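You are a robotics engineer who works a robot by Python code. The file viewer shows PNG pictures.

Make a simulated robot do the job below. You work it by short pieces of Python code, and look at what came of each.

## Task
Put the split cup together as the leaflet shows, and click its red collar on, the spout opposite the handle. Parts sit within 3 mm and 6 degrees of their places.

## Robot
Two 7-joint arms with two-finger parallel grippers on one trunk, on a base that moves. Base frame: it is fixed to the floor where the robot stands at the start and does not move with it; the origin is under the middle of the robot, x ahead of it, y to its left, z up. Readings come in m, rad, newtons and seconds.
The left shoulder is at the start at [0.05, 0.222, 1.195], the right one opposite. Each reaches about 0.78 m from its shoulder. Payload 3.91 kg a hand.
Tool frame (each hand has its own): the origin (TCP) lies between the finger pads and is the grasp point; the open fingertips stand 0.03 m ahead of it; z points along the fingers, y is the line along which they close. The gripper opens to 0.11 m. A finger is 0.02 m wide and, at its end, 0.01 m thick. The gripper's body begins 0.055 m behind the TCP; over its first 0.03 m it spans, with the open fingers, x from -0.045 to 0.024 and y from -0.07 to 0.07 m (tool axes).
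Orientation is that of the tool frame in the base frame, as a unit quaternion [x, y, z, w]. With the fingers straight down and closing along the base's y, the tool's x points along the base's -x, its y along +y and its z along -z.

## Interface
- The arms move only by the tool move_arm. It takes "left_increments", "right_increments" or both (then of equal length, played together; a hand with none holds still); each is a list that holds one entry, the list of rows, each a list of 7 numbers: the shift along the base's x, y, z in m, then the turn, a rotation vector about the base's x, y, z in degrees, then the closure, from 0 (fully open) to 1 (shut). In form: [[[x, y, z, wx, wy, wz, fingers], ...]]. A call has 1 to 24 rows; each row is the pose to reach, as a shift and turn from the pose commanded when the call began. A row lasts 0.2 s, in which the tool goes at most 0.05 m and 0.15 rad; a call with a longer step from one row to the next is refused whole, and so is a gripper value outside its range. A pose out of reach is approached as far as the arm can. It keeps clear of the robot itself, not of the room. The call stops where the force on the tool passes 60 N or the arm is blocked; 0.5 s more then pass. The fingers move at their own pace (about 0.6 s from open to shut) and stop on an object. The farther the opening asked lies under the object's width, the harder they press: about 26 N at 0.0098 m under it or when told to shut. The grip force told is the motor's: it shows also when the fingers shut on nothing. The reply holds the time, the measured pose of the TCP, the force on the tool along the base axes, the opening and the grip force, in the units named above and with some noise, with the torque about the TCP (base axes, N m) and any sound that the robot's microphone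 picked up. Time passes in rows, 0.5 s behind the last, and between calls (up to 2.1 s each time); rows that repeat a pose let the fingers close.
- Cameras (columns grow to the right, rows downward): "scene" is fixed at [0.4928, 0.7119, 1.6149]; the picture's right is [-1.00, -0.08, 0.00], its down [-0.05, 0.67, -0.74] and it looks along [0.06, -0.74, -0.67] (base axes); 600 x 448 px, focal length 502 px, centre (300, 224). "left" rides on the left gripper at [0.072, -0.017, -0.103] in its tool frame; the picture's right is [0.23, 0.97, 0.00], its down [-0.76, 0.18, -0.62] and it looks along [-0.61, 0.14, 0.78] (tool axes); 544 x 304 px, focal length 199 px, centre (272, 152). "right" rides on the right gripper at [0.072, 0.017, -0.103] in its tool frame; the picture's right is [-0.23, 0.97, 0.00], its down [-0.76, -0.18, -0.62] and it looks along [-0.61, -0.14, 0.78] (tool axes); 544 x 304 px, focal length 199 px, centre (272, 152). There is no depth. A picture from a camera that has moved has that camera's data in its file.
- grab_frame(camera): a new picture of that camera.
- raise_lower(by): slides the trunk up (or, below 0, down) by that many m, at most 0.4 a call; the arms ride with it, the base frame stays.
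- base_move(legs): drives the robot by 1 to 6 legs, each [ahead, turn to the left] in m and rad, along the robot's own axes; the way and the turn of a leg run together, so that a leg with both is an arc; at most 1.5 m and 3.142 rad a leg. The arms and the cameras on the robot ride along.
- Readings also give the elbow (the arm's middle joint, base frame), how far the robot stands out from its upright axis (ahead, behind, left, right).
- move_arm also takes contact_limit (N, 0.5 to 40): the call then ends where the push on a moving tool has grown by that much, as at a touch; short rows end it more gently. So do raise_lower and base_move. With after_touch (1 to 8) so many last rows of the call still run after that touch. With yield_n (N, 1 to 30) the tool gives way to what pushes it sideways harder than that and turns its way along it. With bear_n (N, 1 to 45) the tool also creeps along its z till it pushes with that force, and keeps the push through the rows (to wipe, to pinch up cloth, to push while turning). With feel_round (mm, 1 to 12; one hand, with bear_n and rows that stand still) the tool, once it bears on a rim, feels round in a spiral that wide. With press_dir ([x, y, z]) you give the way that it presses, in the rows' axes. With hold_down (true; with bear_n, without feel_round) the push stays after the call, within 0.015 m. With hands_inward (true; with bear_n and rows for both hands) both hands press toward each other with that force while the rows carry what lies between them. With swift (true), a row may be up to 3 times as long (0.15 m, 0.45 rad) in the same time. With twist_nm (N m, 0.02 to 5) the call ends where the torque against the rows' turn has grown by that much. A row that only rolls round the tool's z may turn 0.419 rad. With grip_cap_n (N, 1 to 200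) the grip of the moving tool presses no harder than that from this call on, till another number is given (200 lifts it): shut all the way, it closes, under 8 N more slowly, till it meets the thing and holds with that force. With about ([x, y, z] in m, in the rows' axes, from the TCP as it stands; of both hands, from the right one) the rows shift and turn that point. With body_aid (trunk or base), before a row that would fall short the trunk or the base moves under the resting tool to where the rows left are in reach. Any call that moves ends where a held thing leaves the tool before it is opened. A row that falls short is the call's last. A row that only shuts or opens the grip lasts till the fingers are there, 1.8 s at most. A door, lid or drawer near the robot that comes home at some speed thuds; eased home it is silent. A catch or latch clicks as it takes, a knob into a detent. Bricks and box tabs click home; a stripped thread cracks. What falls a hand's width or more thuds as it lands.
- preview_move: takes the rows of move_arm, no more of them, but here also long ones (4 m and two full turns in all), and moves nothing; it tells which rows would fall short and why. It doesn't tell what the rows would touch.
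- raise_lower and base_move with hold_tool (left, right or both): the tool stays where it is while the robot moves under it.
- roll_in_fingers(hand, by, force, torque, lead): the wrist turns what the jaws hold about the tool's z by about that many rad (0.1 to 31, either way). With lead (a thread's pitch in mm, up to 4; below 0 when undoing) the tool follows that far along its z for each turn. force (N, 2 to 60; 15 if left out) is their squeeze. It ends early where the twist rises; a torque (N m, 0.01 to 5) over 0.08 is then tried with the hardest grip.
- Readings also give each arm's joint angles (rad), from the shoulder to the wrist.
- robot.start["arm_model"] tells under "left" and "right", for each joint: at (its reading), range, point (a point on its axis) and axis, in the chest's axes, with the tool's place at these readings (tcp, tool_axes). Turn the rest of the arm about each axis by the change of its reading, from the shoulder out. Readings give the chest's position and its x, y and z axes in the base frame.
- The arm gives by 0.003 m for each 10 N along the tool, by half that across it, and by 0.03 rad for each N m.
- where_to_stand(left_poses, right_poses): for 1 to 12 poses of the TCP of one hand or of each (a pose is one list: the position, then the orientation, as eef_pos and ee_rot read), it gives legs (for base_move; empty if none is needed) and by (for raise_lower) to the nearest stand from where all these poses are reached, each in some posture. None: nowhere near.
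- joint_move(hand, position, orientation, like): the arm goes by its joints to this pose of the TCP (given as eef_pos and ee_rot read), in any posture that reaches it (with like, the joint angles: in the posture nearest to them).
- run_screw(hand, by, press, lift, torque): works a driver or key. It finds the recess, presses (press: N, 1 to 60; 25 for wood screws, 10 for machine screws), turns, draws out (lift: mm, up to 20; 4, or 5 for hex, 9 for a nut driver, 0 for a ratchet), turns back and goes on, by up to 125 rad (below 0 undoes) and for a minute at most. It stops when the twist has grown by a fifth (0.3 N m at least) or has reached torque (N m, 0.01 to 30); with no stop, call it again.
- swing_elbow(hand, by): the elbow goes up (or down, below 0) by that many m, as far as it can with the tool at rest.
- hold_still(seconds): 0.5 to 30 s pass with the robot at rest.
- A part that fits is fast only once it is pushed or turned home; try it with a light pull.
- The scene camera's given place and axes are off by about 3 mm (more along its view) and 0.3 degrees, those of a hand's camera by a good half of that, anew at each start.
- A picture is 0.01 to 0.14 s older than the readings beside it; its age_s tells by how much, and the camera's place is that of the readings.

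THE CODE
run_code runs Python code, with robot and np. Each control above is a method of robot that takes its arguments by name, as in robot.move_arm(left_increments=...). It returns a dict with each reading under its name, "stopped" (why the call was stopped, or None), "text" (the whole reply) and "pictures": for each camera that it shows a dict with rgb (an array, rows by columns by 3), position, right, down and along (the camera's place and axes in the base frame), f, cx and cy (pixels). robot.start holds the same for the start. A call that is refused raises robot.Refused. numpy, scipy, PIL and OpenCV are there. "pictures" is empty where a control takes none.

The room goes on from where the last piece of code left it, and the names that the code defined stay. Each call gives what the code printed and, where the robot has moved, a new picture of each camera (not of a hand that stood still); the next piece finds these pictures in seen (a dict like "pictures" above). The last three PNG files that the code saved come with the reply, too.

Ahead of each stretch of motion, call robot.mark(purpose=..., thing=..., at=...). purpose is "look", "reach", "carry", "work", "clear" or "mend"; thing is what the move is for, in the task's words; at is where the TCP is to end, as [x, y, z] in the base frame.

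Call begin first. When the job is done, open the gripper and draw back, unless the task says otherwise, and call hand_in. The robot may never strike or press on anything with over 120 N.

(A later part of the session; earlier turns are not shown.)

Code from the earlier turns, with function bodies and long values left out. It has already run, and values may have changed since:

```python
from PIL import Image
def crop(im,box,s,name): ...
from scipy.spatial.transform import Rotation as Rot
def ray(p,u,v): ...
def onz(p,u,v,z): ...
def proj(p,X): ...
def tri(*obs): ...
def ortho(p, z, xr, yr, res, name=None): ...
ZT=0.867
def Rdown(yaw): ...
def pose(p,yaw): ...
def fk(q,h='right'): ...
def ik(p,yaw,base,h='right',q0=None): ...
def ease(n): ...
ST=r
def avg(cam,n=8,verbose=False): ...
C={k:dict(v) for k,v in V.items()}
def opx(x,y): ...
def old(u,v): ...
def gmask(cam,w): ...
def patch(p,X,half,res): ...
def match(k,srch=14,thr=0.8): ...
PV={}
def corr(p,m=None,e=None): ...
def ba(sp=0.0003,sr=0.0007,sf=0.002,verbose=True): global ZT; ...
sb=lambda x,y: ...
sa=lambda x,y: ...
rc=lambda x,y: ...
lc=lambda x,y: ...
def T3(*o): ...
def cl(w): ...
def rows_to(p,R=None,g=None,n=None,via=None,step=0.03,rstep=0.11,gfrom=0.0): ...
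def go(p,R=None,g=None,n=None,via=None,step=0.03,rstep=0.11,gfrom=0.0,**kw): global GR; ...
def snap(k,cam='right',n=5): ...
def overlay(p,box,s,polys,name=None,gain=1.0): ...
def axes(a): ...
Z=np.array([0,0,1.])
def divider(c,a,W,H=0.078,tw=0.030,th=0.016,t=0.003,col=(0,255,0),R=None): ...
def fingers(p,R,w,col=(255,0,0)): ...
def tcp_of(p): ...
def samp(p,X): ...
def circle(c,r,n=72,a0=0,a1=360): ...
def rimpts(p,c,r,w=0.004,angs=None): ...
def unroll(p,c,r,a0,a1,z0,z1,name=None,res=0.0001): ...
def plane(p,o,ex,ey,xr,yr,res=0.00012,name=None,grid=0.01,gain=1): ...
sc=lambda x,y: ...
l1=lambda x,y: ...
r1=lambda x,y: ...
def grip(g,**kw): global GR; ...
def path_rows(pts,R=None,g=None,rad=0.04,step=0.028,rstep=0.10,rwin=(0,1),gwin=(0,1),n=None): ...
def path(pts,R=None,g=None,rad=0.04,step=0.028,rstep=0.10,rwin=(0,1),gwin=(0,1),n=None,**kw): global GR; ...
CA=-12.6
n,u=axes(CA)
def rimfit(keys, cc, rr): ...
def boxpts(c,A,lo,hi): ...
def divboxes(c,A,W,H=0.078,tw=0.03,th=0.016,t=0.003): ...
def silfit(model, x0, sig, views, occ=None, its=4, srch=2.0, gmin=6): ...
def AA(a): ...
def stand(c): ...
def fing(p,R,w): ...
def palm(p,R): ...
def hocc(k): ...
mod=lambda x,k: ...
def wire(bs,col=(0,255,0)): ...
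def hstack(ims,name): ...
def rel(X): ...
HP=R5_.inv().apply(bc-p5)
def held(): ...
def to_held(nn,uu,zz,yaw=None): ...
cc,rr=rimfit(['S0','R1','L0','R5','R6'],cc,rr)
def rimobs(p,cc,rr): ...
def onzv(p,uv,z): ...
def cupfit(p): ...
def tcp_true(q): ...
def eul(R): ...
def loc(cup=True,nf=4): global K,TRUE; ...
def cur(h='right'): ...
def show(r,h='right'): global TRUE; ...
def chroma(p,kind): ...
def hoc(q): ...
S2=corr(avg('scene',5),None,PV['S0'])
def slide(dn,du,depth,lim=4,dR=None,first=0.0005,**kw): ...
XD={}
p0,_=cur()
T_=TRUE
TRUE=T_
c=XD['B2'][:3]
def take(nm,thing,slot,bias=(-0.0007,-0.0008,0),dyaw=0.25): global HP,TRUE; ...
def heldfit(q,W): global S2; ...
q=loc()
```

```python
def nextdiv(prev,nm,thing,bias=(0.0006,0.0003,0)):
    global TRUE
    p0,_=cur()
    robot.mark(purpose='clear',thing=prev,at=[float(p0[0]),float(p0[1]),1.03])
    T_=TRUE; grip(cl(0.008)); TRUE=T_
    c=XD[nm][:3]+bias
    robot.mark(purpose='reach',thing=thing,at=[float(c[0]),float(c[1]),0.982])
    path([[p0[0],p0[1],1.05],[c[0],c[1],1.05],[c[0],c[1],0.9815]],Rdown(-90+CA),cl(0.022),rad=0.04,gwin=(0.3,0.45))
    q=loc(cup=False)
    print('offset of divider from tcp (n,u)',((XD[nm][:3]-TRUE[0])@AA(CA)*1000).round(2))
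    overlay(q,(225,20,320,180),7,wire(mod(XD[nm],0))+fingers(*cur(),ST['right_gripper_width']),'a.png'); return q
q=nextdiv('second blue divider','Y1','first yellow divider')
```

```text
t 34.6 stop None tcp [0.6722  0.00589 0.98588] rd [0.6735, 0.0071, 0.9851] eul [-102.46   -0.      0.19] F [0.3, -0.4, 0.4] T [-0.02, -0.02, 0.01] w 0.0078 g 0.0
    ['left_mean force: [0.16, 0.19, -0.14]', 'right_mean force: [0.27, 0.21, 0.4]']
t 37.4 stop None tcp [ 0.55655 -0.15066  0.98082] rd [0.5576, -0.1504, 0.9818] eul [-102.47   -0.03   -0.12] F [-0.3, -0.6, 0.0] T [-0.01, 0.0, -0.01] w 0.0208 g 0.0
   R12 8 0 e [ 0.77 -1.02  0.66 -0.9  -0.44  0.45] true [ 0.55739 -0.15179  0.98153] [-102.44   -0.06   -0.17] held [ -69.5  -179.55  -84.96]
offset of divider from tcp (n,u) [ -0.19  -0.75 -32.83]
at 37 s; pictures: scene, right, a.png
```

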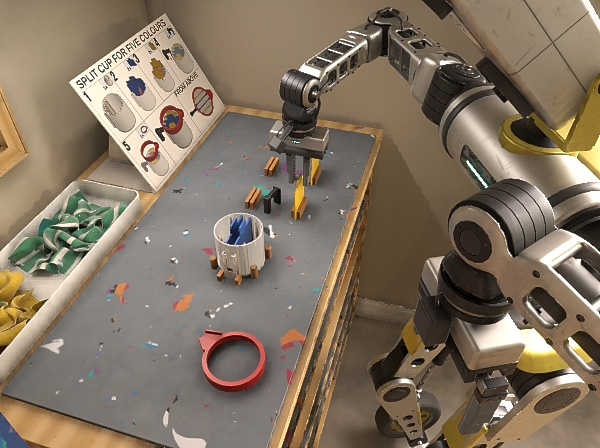

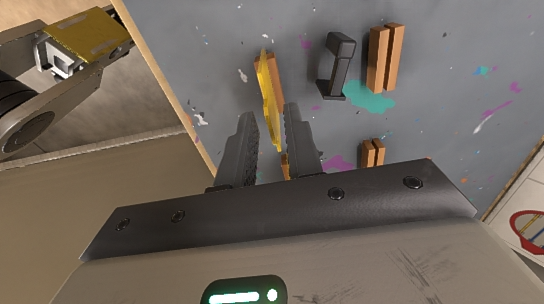

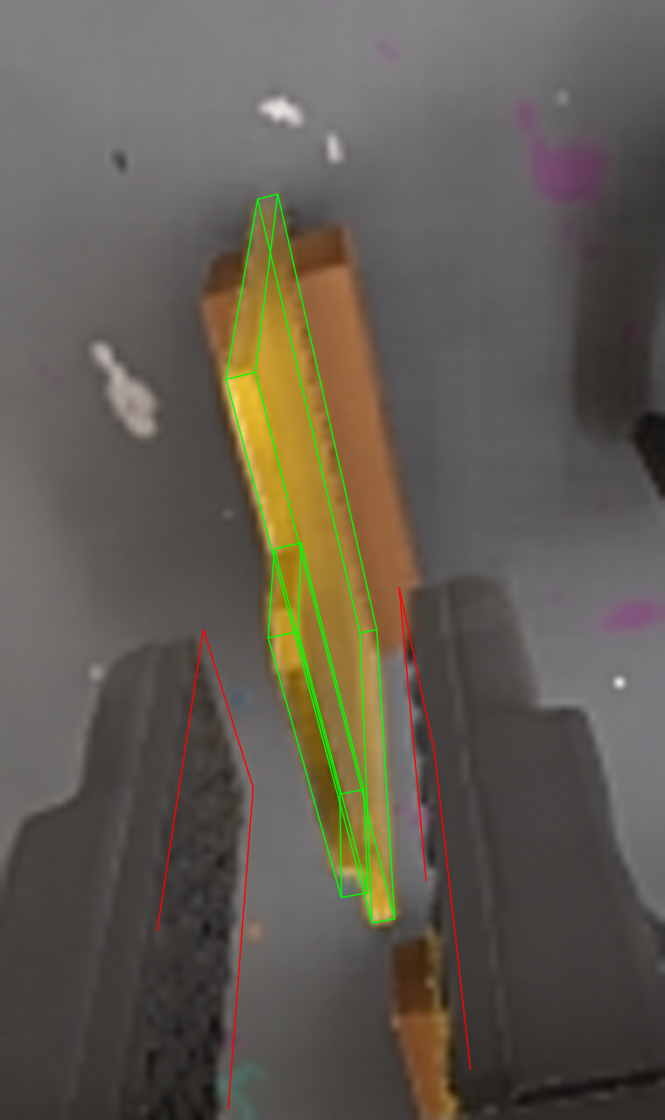

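```python
q=take('Y1','first yellow divider',26.9,bias=(-0.0006,-0.0005,0),dyaw=0.15)
xH=heldfit(q,0.068)
plane(q,cc+[0,0,0.003],n,u,(-0.05,0.05),(-0.05,0.06),grid=0.005,name='b.png');
```

```text
t 37.9 stop None tcp [ 0.55656 -0.15066  0.98072] rd [0.5576, -0.1504, 0.9818] eul [-102.47   -0.04   -0.12] F [0.2, -0.4, 0.7] T [0.02, 0.03, 0.02] w 0.002 g 25.8
    ['left_mean force: [0.33, -0.31, -0.33]', 'right_mean force: [0.05, -0.09, 0.13]']
HP [-0.00045 -0.0002   0.11162]
t 40.7 stop None tcp [0.69035 0.00285 1.07124] rd [0.6911, 0.0041, 1.0694] eul [-102.4     0.07   -0.09] F [0.4, 0.3, 0.4] T [0.04, 0.0, -0.02] w 0.002 g 26.5
   R13 17 71 e [ 1.15 -0.46 -1.4  -0.27  1.13 -1.59] true [0.69128 0.00242 1.0699 ] [-102.49    0.13   -0.11] held [27.14 -0.37  3.4 ]
fit [ 0.69038  0.001    1.03531 -0.00557 -0.00061  0.00182  0.06804  0.078    0.03001  0.017    0.00304] sd [0.00014 0.00028 0.00044 0.00402 0.0022  0.00298 0.00028 0.00028 0.0003  0.0003  0.00014] n {'R': 81, 'S2': 61} rms 0.47
bottom far [ 27.08 -35.7    2.62] near [26.96 32.34  2.24] mid [27.02 -1.68  2.43]
at 41 s; pictures: scene, right, a.png, b.png
```

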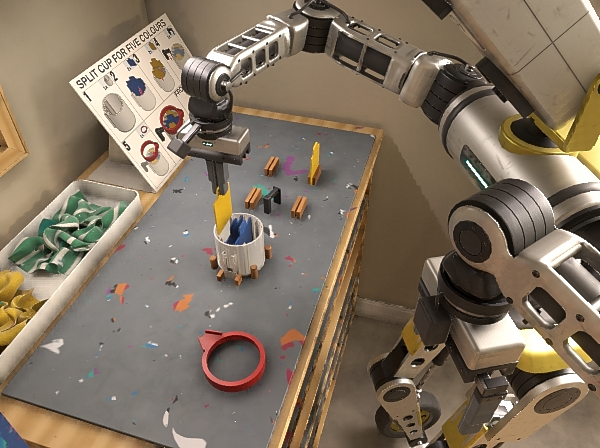

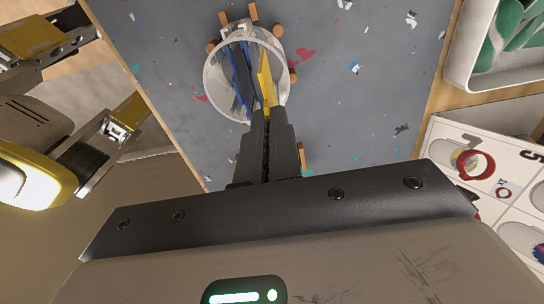

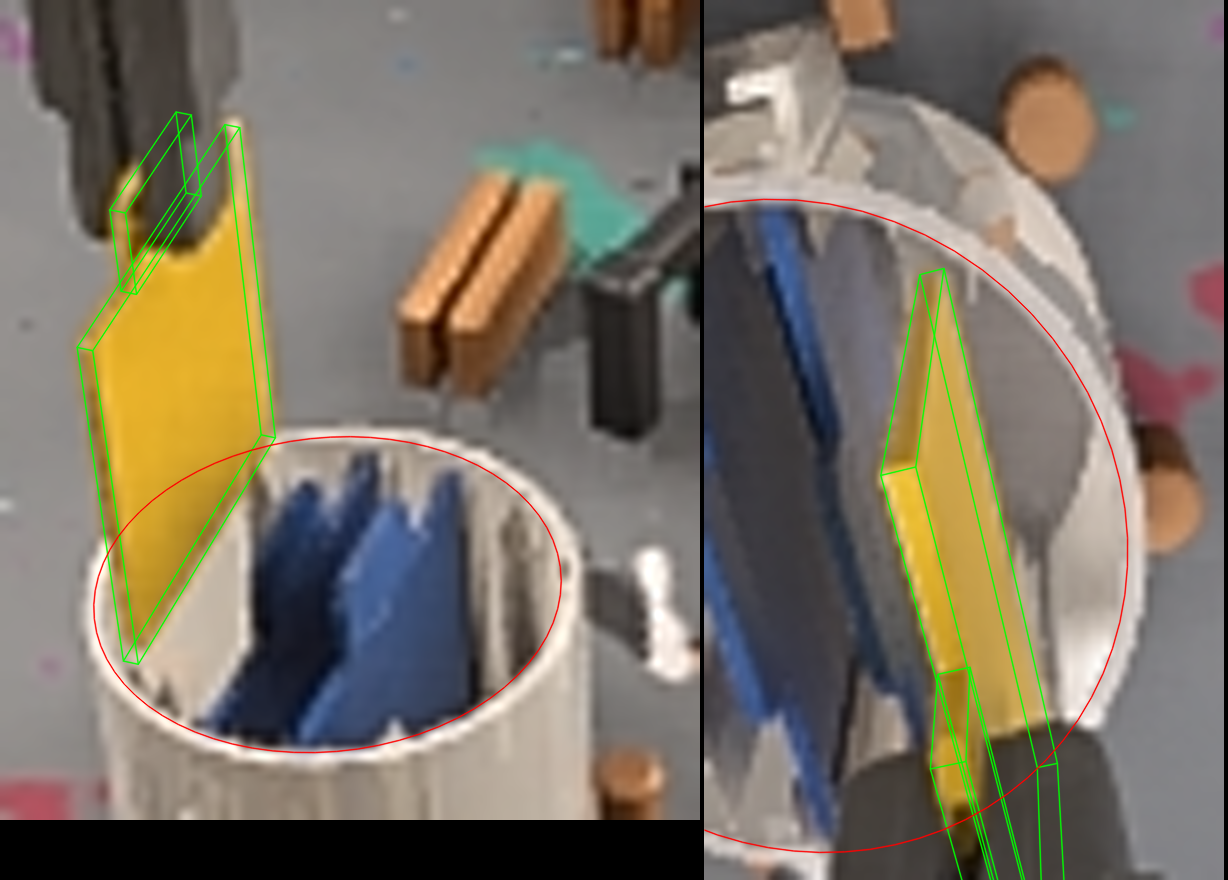

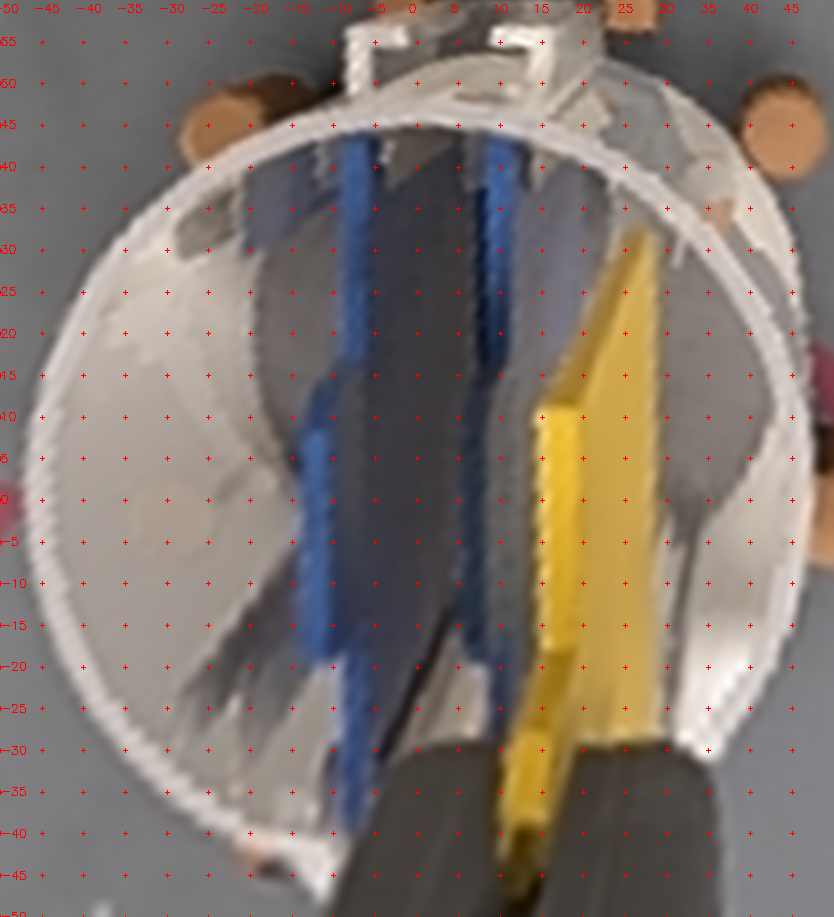

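```python
slide(-0.25,1.0,0.087,4)
q=loc(); crop(q,(160,0,340,190),6,'a.png')
```

```text
t 45.7 stop stopped in row 21 (right hand): the force on the tool changed by as much as was asked; the commanded pose now lies on the row's line, as far along as the tool got tcp [0.68904 0.00445 0.98678] rd [0.6901, 0.0044, 0.9856] eul [-102.43    0.05   -0.05] F [-0.8, -0.2, 0.0] T [0.01, 0.0, 0.03] w 0.002 g 26.4
    ["stopped in row 21 (right hand): the force on the tool changed by as much as was asked; the commanded pose now lies on the row's line, as far along as the tool got"]
   R14 6 62 e [ 1.47 -1.39 -1.11 -0.67 -0.18 -0.51] true [0.69049 0.00301 0.98571] [-102.46    0.04   -0.08] held [ 26.4    0.11 -80.79]
at 46 s; pictures: scene, right, a.png
```

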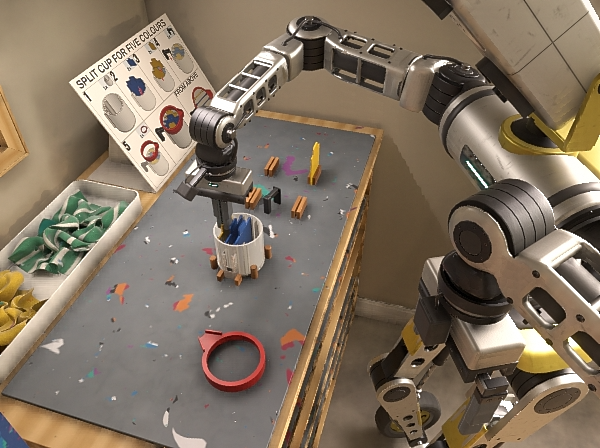

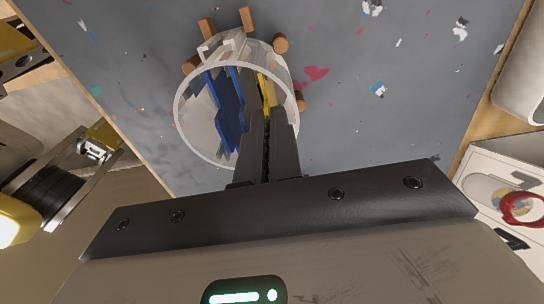

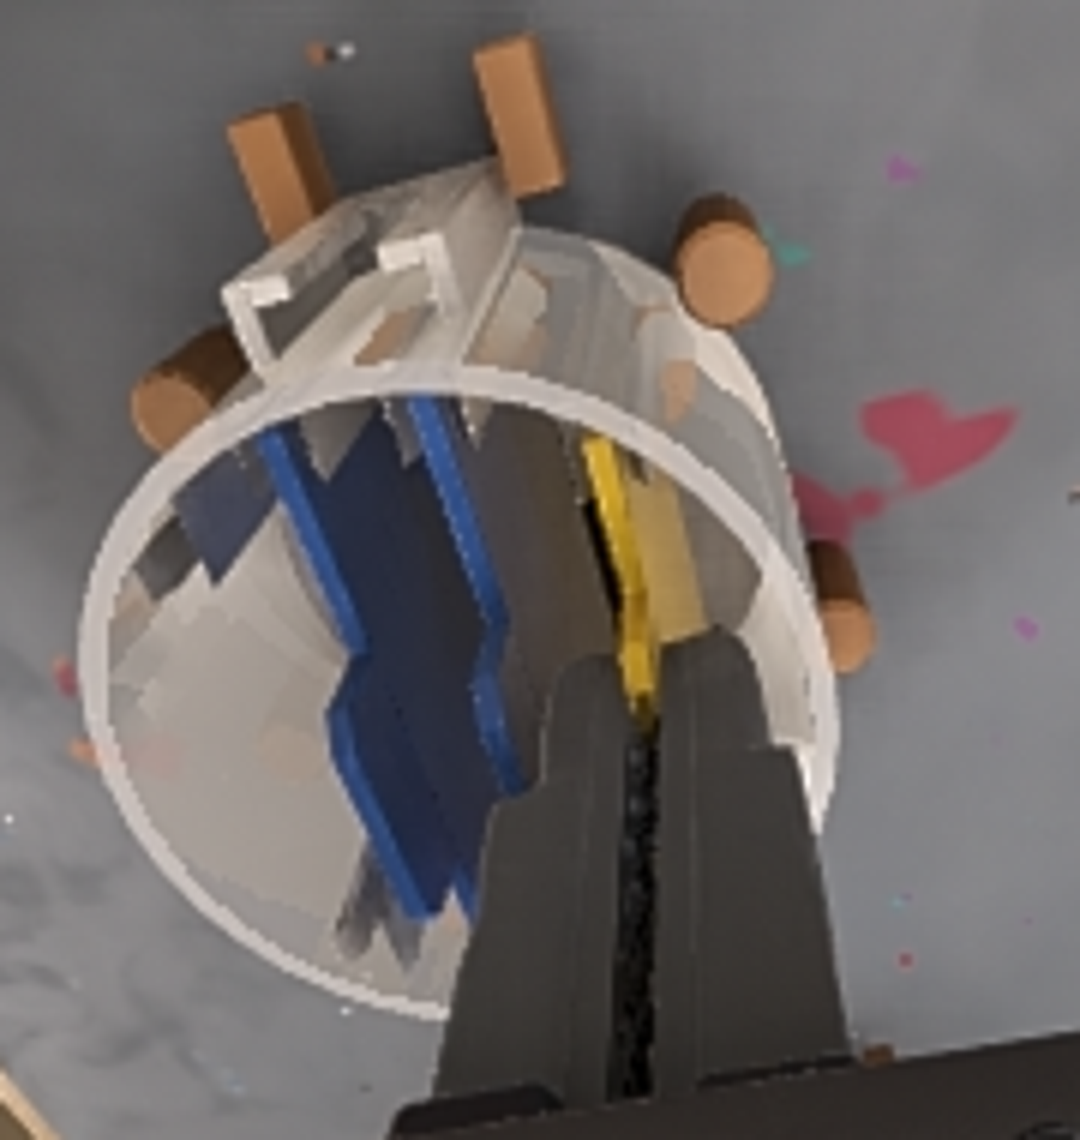

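```python
c=XD['Y2'][:3]; ks=('S0','R0','R1','L0','R9')
XD['Y2']=silfit(mod,[*c,0,0,0,0.0674,0.078,0.03,0.018,0.003],[.002,.002,.001]+[1e-5,.01,.01]+[.002,.001,.001,.001]+[.0003],{k:chroma(C[k],'yellow') for k in ks},{k:[stand(c)] for k in ks})
q=nextdiv('first yellow divider','Y2','second yellow divider',bias=(0.0003,-0.0004,0))
```

```text
fit [ 0.52895 -0.27936  0.94888 -0.       0.00278  0.00274  0.06749  0.078    0.03116  0.01769  0.00292] sd [0.00006 0.00005 0.00015 0.00001 0.00299 0.00228 0.00016 0.001   0.00022 0.00013 0.00018] n {'S0': 36, 'R0': 47, 'R1': 64, 'L0': 82, 'R9': 149} rms 0.33
t 46.3 stop None tcp [0.68891 0.00444 0.9867 ] rd [0.69, 0.0044, 0.9856] eul [-102.42    0.07   -0.05] F [0.1, 1.0, -0.2] T [0.03, -0.01, -0.03] w 0.0078 g 0.0
    ['left_mean force: [0.0, -0.12, 0.19]', 'right_mean force: [0.88, 0.31, 0.39]']
t 50.0 stop None tcp [ 0.52859 -0.27851  0.98151] rd [0.5295, -0.2789, 0.98] eul [-102.46    0.12    0.13] F [0.3, 0.2, -1.1] T [0.03, -0.03, 0.0] w 0.0222 g 0.1
   R15 7 0 e [ 0.73 -1.   -0.3  -0.55 -0.75  0.53] true [ 0.52943 -0.27959  0.98123] [-102.43    0.07    0.1 ] held [ -69.27 -310.48  -85.28]
offset of divider from tcp (n,u) [ -0.52   0.13 -32.34]
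at 50 s; pictures: scene, right, a.png
```

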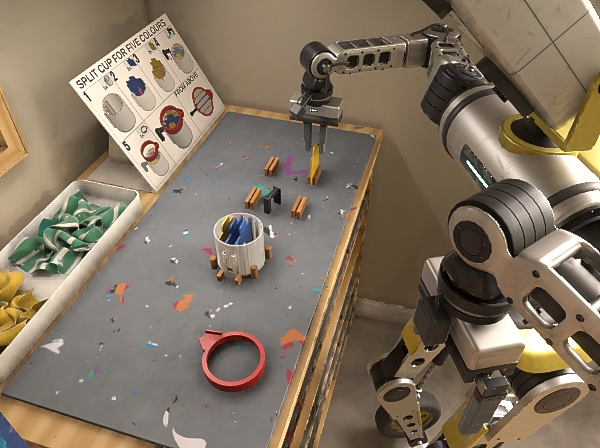

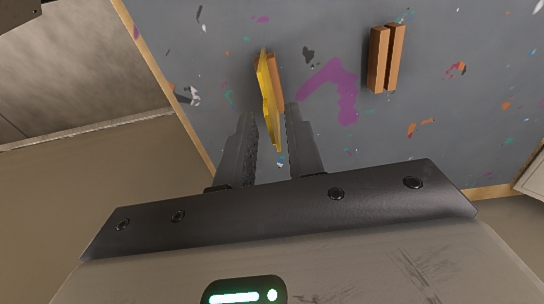

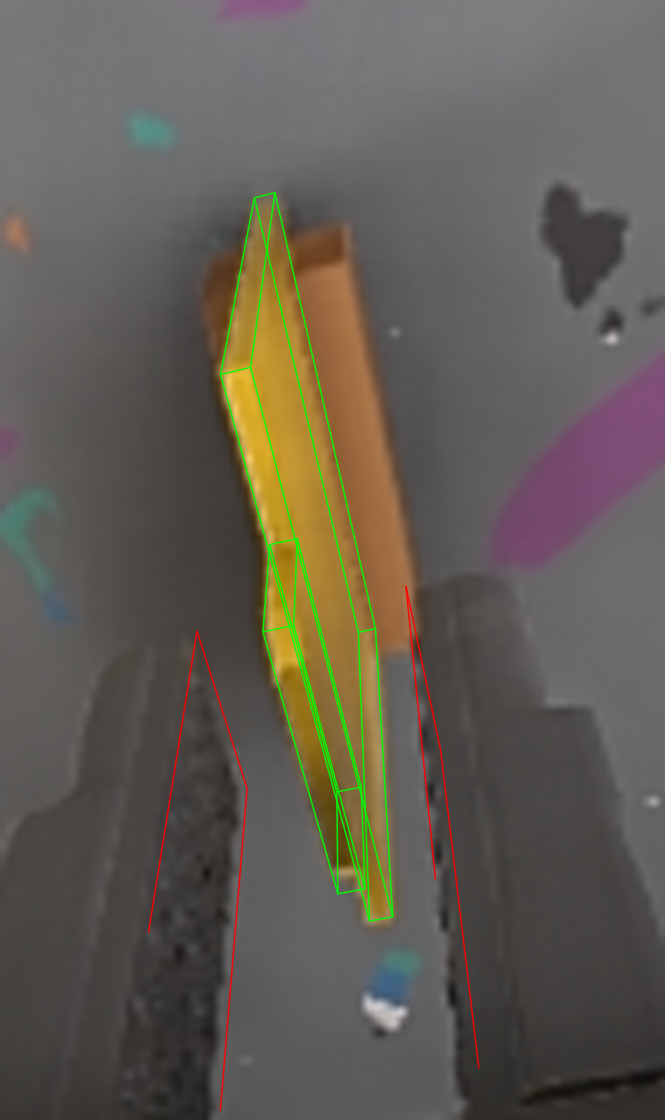

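```python
q=take('Y2','second yellow divider',-26.8,bias=(-0.0005,0.0,0),dyaw=0.05)
xH=heldfit(q,0.0673)
plane(q,cc+[0,0,0.003],n,u,(-0.05,0.05),(-0.05,0.06),grid=0.005,name='b.png');
```

```text
t 50.6 stop None tcp [ 0.52856 -0.27851  0.98159] rd [0.5294, -0.2789, 0.98] eul [-102.45    0.08    0.14] F [-1.0, -0.2, 0.0] T [0.01, -0.02, 0.01] w 0.0018 g 26.4
    ['left_mean force: [-0.07, 0.01, -0.42]', 'right_mean force: [-0.25, 0.13, -0.14]']
HP [-0.00003 -0.0002   0.11132]
t 54.3 stop None tcp [0.6371 0.0138 1.0714] rd [0.6382, 0.0148, 1.0683] eul [-102.93   -0.2    -0.01] F [0.1, -0.2, -0.8] T [0.02, 0.02, -0.02] w 0.0018 g 26.0
   R16 15 78 e [ 1.51 -0.2  -0.93  0.7   1.15 -0.92] true [0.63844 0.0137  1.07046] [-102.98   -0.13    0.03] held [-26.45  -0.09   4.25]
fit [ 0.63854  0.01371  1.03587 -0.00071  0.00139 -0.00675  0.06743  0.07802  0.03001  0.017    0.00312] sd [0.00015 0.00029 0.00044 0.00431 0.00201 0.00311 0.00028 0.00029 0.0003  0.0003  0.00014] n {'R': 80, 'S2': 59} rms 0.51
bottom far [-26.72 -33.91   2.99] near [-26.27  33.51   2.94] mid [-26.49  -0.2    2.97]
at 54 s; pictures: scene, right, a.png, b.png
```

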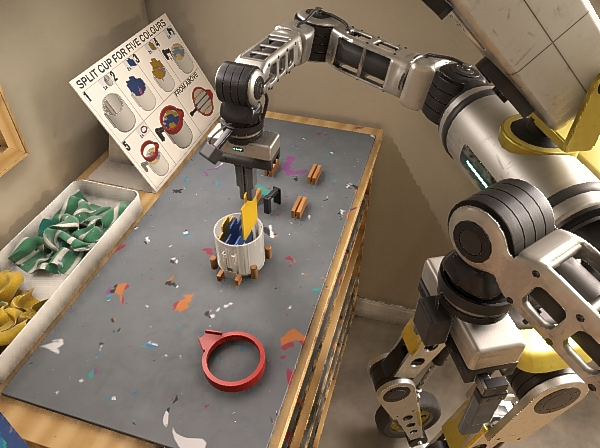

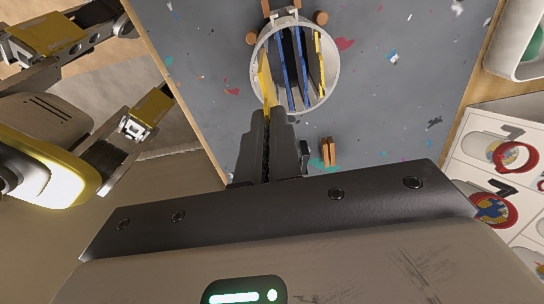

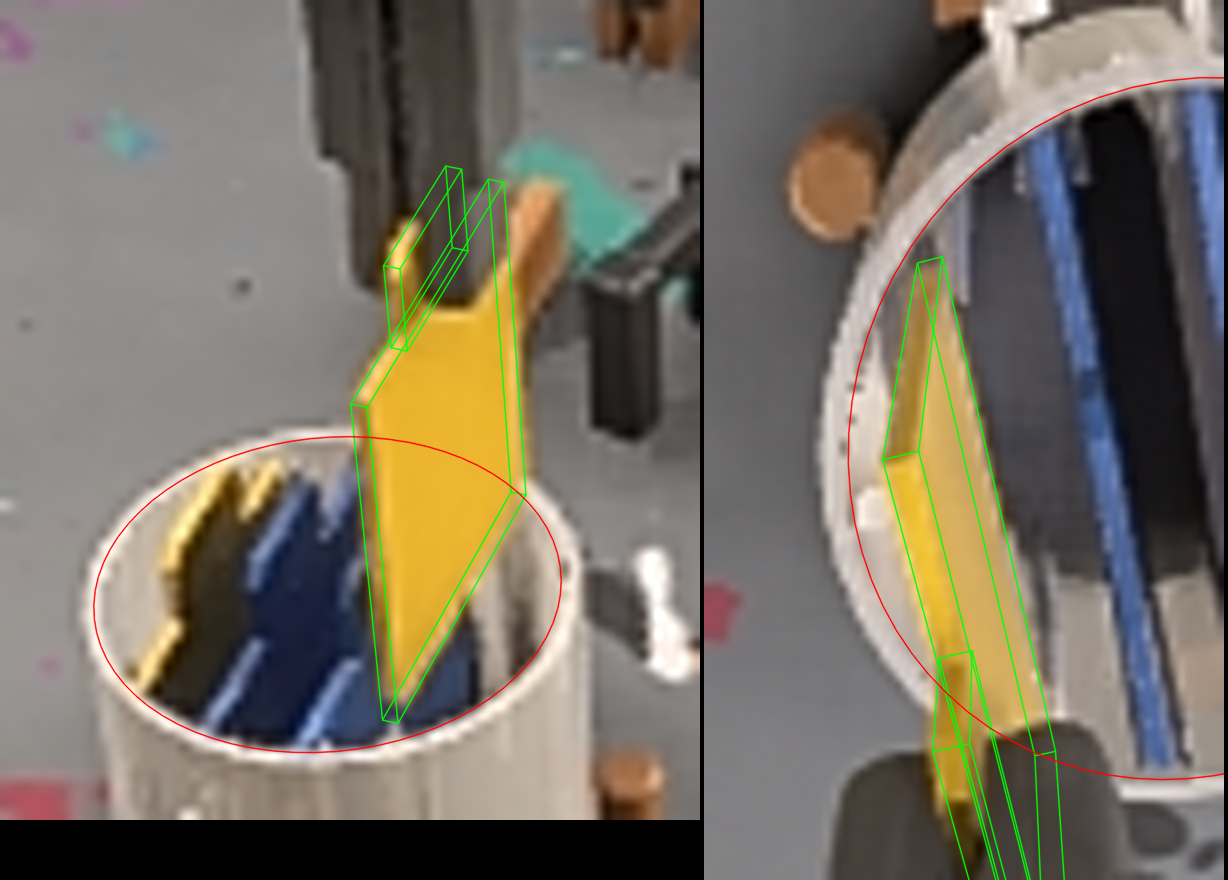

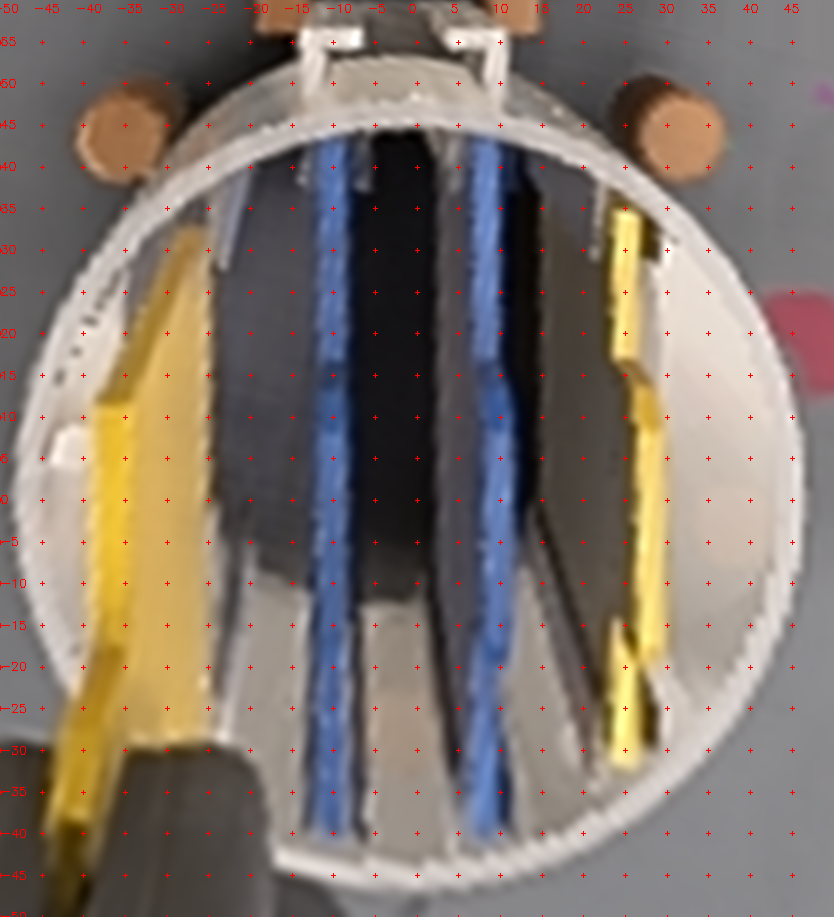

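```python
q=loc(cup=False); x=cupfit(q); cc0=cc.copy(); cc=np.r_[x[:2],cc[2]]; x=cupfit(q); cc=np.r_[x[:2],cc[2]]
xH=heldfit(q,0.0673)
plane(q,cc-[0,0,0.003],n,u,(-0.05,0.05),(-0.05,0.06),grid=0.005,name='b.png');
plane(q,cc-[0,0,0.018],n,u,(-0.03,0.03),(0.03,0.07),res=0.00006,grid=0.005,name='a.png');
```

```text
R17 15 0 e [ 0.7  -0.   -1.04  0.29 -0.44 -0.26] true [0.63783 0.01384 1.07032] [-102.94   -0.22    0.01] held [-26.89  -0.1    4.12]
   cup in view rel [-1.2  -0.24  0.  ] R 0.04806 74 0.08
   cup in view rel [ 0.01 -0.02  0.  ] R 0.04805 79 0.07
fit [ 0.63817  0.01408  1.03653  0.00028  0.00012 -0.00568  0.06741  0.07799  0.03001  0.017    0.0031 ] sd [0.00014 0.00029 0.00043 0.0043  0.00196 0.00304 0.00028 0.00028 0.0003  0.0003  0.00014] n {'R': 82, 'S2': 58} rms 0.48
bottom far [-25.84 -33.29   3.64] near [-25.46  34.12   3.66] mid [-25.65   0.41   3.65]
at 54 s; pictures: b.png, a.png
```

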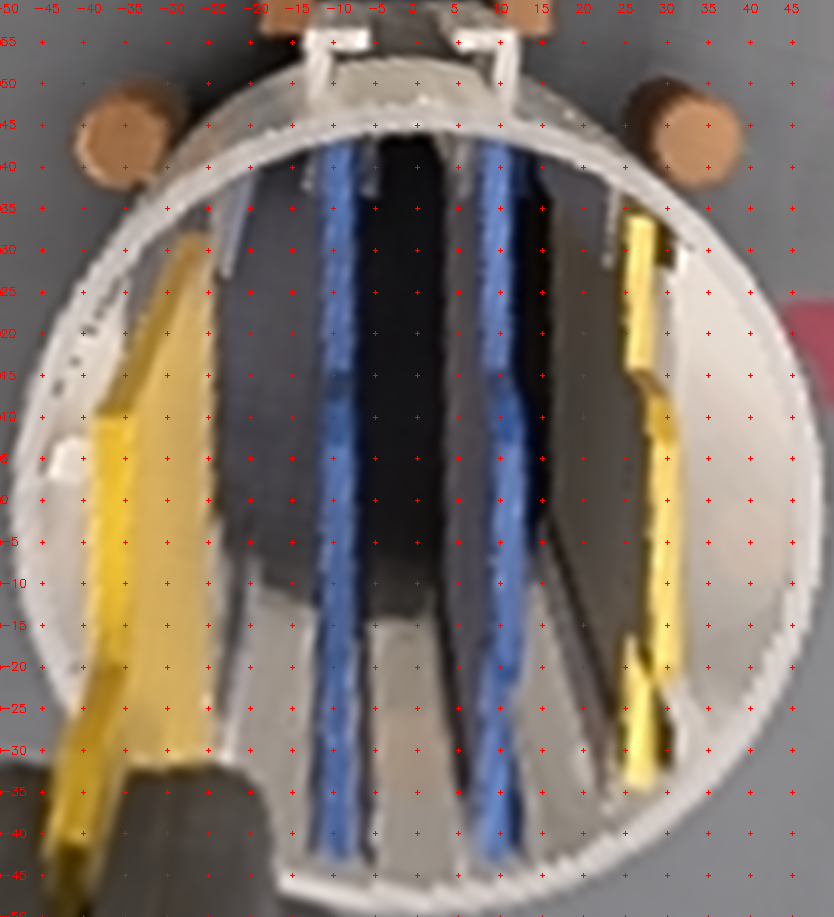

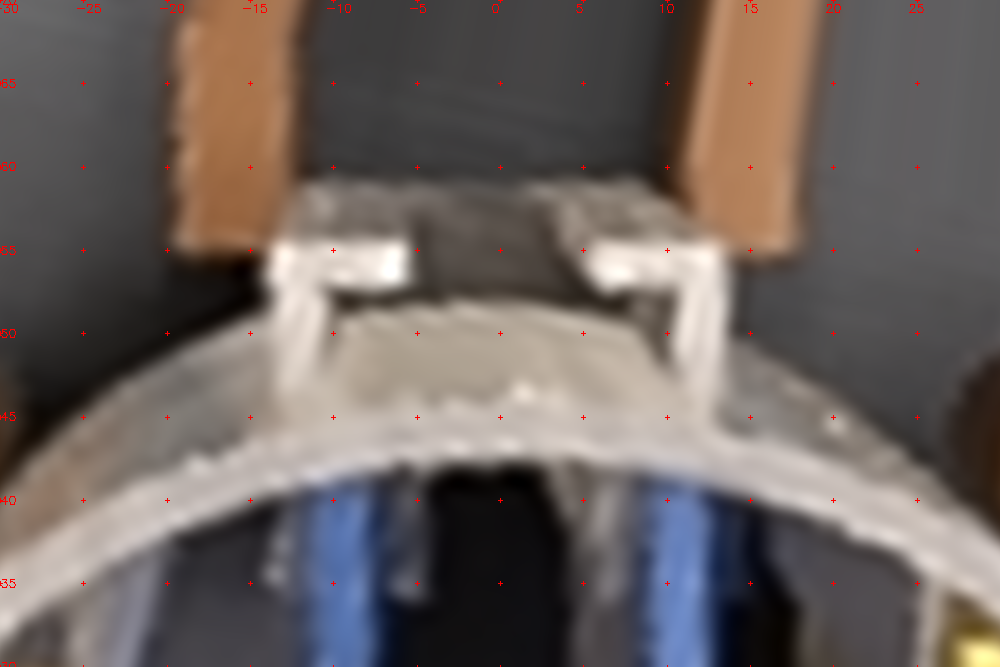

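```python
slide(-0.9,-0.1,0.088,4,dR=Rot.from_euler('z',0.25,degrees=True))
q=loc(); cupfit(q); crop(q,(210,0,390,190),6,'a.png')
```

```text
t 59.3 stop stopped in row 21 (right hand): the force on the tool changed by as much as was asked; the commanded pose now lies on the row's line, as far along as the tool got tcp [0.63526 0.01319 0.98595] rd [0.6368, 0.0152, 0.9841] eul [-102.51   -0.07    0.  ] F [-0.4, 0.3, 1.0] T [0.02, 0.0, 0.0] w 0.0018 g 26.3
    ["stopped in row 21 (right hand): the force on the tool changed by as much as was asked; the commanded pose now lies on the row's line, as far along as the tool got"]
   R18 9 69 e [ 1.01  0.96 -0.78 -0.19 -2.48  1.05] true [0.6366  0.01409 0.98511] [-102.46   -0.21   -0.01] held [-26.97   0.11 -81.1 ]
   cup in view rel [ 0.1  -0.03  0.  ] R 0.04805 69 0.09
at 59 s; pictures: scene, right, a.png
```

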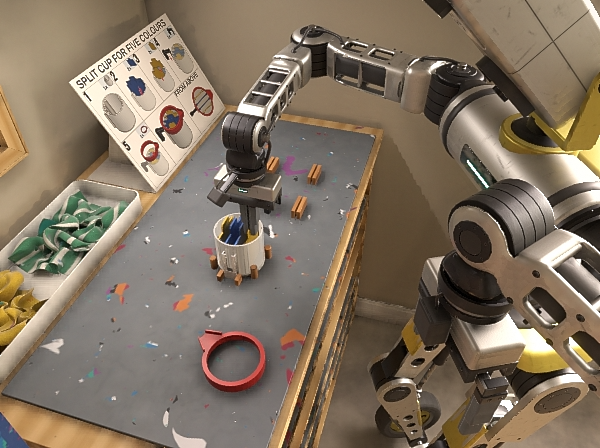

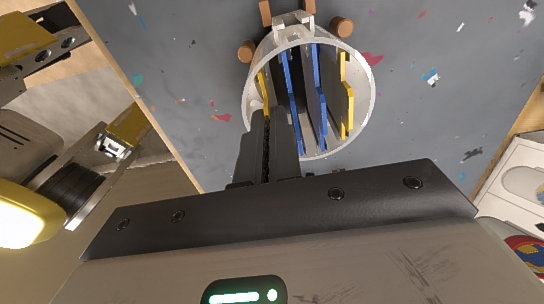

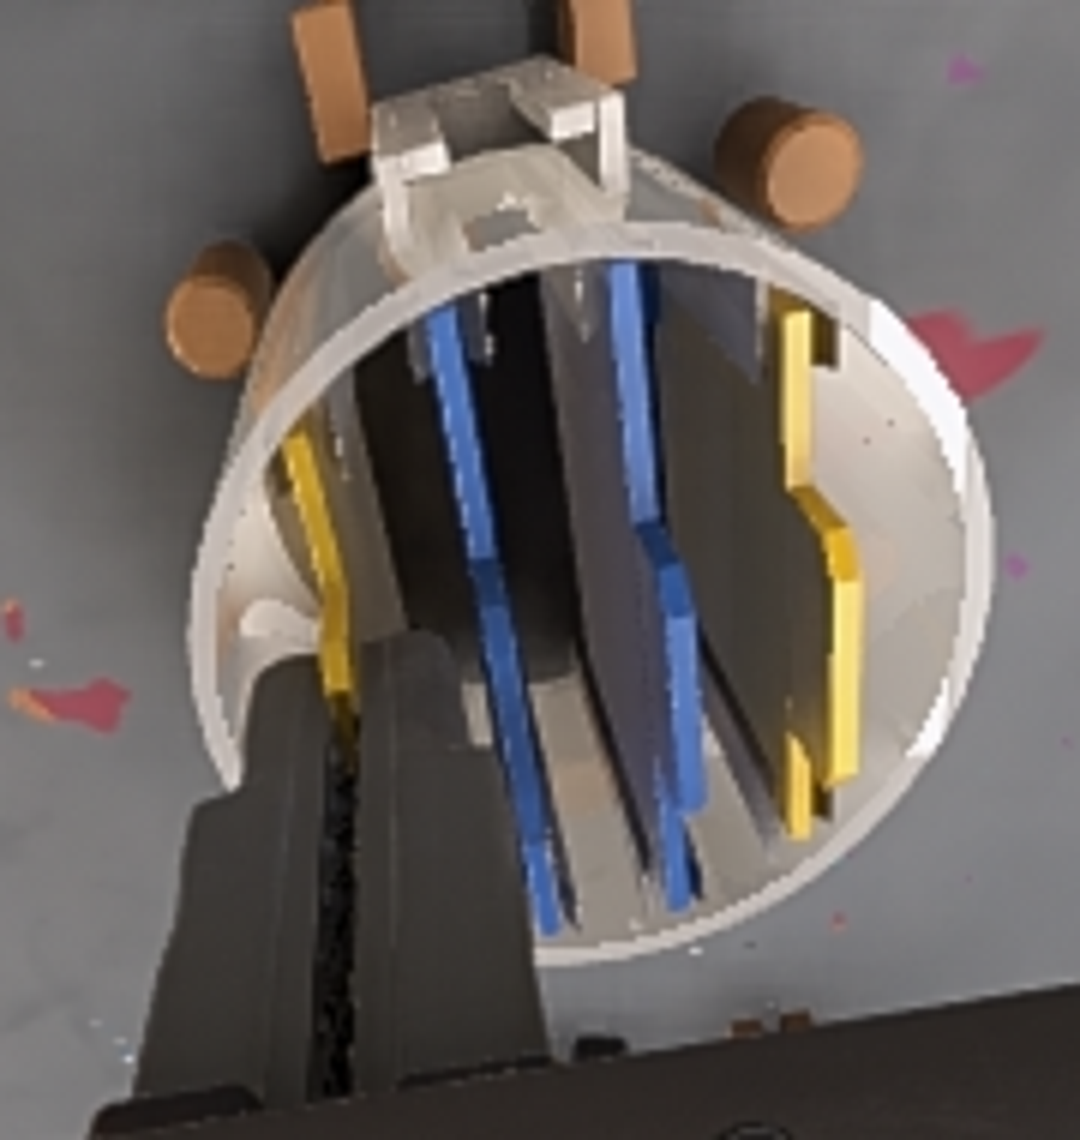

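```python
def gam(p,g=0.6):
    q=dict(p); q['rgb']=255*(np.asarray(p['rgb'])/255.)**g; return q
hstack([overlay(gam(C['R3']),(200,55,242,130),11,[]),overlay(gam(C['R12']),(312,27,362,105),11,[]),overlay(gam(C['S0']),(260,182,286,218),16,[])],'a.png')
r2=lambda x,y:('R2',(170+x/5,y/5))
for nm,o in {'grip top near -n':(sa(433,572),r2(247,294)),'grip top near +n':(sa(376,557),r2(301,292)),'plate top far -n':(sa(597,437),r2(248,505)),'plate top far +n':(sa(507,405),r2(334,508))}.items(): print(nm,T3(*o))
ims=[plane(C[k],cc0*(k!='R18')+cc*(k=='R18')-[0,0,0.018],n,u,(-0.02,0.02),(0.04,0.062),res=0.00007,grid=0.005) for k in ('R8','R11','R14','R18')]
Image.fromarray(np.vstack([np.hstack(ims[:2]),np.hstack(ims[2:])])).save('b.png')
```

```text
grip top near -n (array([ 0.62457, -0.13513,  0.91477]), [array([-0.37,  0.19]), array([-0.5 ,  0.77])])
grip top near +n (array([ 0.63468, -0.13944,  0.91401]), [array([-0.3 ,  0.14]), array([-0.42,  0.6 ])])
plate top far -n (array([ 0.59995, -0.17267,  0.91616]), [array([-0.1 ,  0.08]), array([-0.12,  0.23])])
plate top far +n (array([ 0.61683, -0.18225,  0.91458]), [array([-0.15,  0.11]), array([-0.18,  0.32])])
at 59 s; pictures: a.png, b.png
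```

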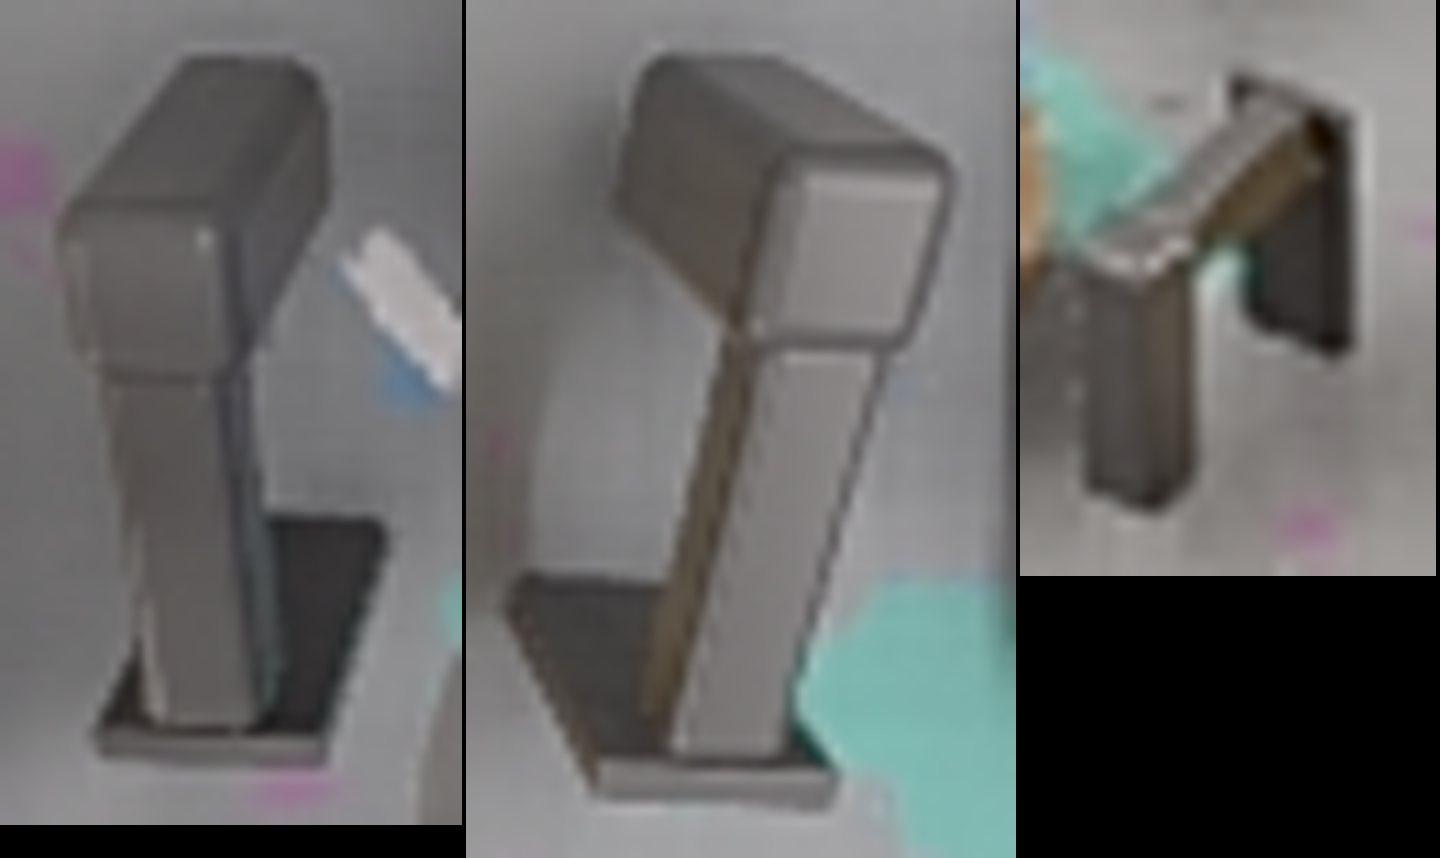

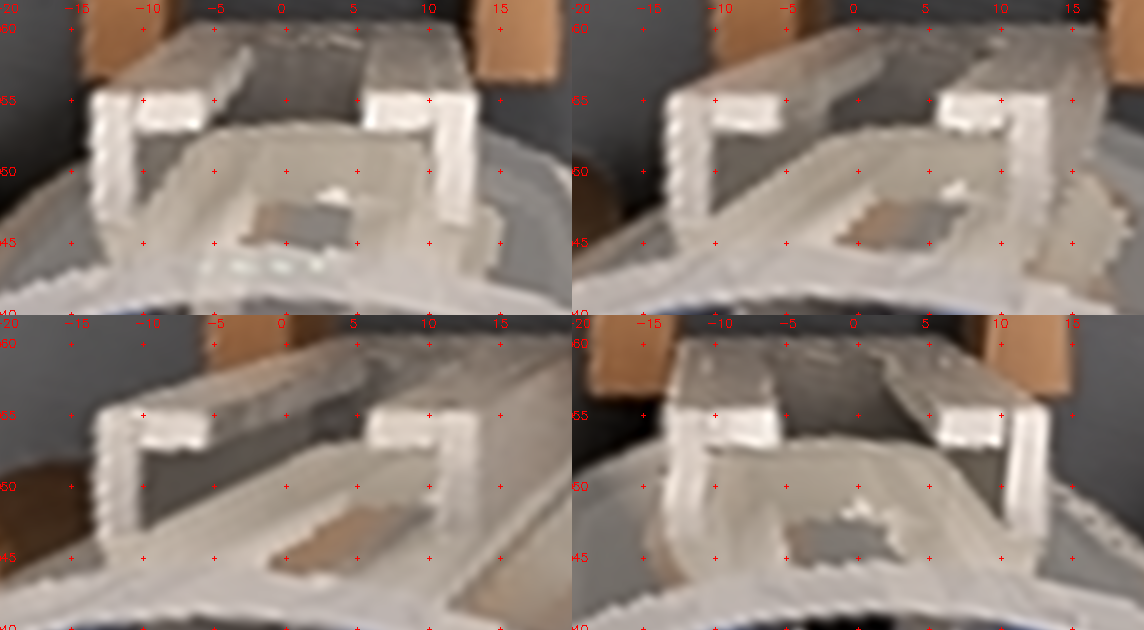

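```python
def hboxes(c,A,H=0.045,pw=0.019,pt=0.003,aw=0.009,ah=0.010,L=0.045,gw=0.012,gl=0.012):
    # c: bottom centre of the plate; A columns: across, outward, up
    return [boxpts(c,A,(-pw/2,-pt/2,0),(pw/2,pt/2,H)),boxpts(c,A,(-aw/2,0,H-ah),(aw/2,L-gl+0.001,H)),boxpts(c,A,(-gw/2,L-gl,0),(gw/2,L,H))]
hmod=lambda x,k: hboxes(x[:3],AA(np.degrees(x[3])),*x[4:])
ks=('S0','R1','R2','R3','R12')
xh=silfit(hmod,[0.609,-0.176,ZT,np.radians(-28),0.045,0.019,0.003,0.009,0.010,0.045,0.012,0.012],[.002,.002,.0003,.05,.002,.002,.0007,.002,.003,.003,.002,.002],{k:C[k] for k in ks},its=5)
w=wire(hmod(xh,0)); print(np.degrees(xh[3]))
hstack([overlay(gam(C['R3']),(200,55,242,130),11,w),overlay(gam(C['R12']),(312,27,362,105),11,w),overlay(gam(C['S0']),(260,182,286,218),16,w)],'a.png')
hn,hu=axes(np.degrees(xh[3]))
hstack([plane(gam(C[k]),xh[:3]+Z*xh[4],hn,hu,(-0.018,0.018),(-0.008,0.055),res=0.00008,grid=0.005) for k in ('R2','R3','R12')],'b.png')
sl=[boxpts(cc0,AA(CA),(-.0135,0.046,-0.068),(.0135,0.0556,-0.018))]
hstack([overlay(C['L1'],(5,85,70,130),11,wire(sl)),overlay(C['S0'],(212,242,245,285),14,wire(sl))],'c.png')
```

```text
fit [ 0.60892 -0.17633  0.86998 -0.49416  0.04523  0.0192   0.00321  0.00922  0.01064  0.04529  0.01216  0.01214] sd [0.00007 0.00008 0.00023 0.00234 0.00034 0.00017 0.0002  0.00021 0.00063 0.00011 0.00016 0.00017] n {'S0': 68, 'R1': 70, 'R2': 109, 'R3': 140, 'R12': 161} rms 0.44
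-28.3130730192858
at 59 s; pictures: a.png, b.png, c.png
```

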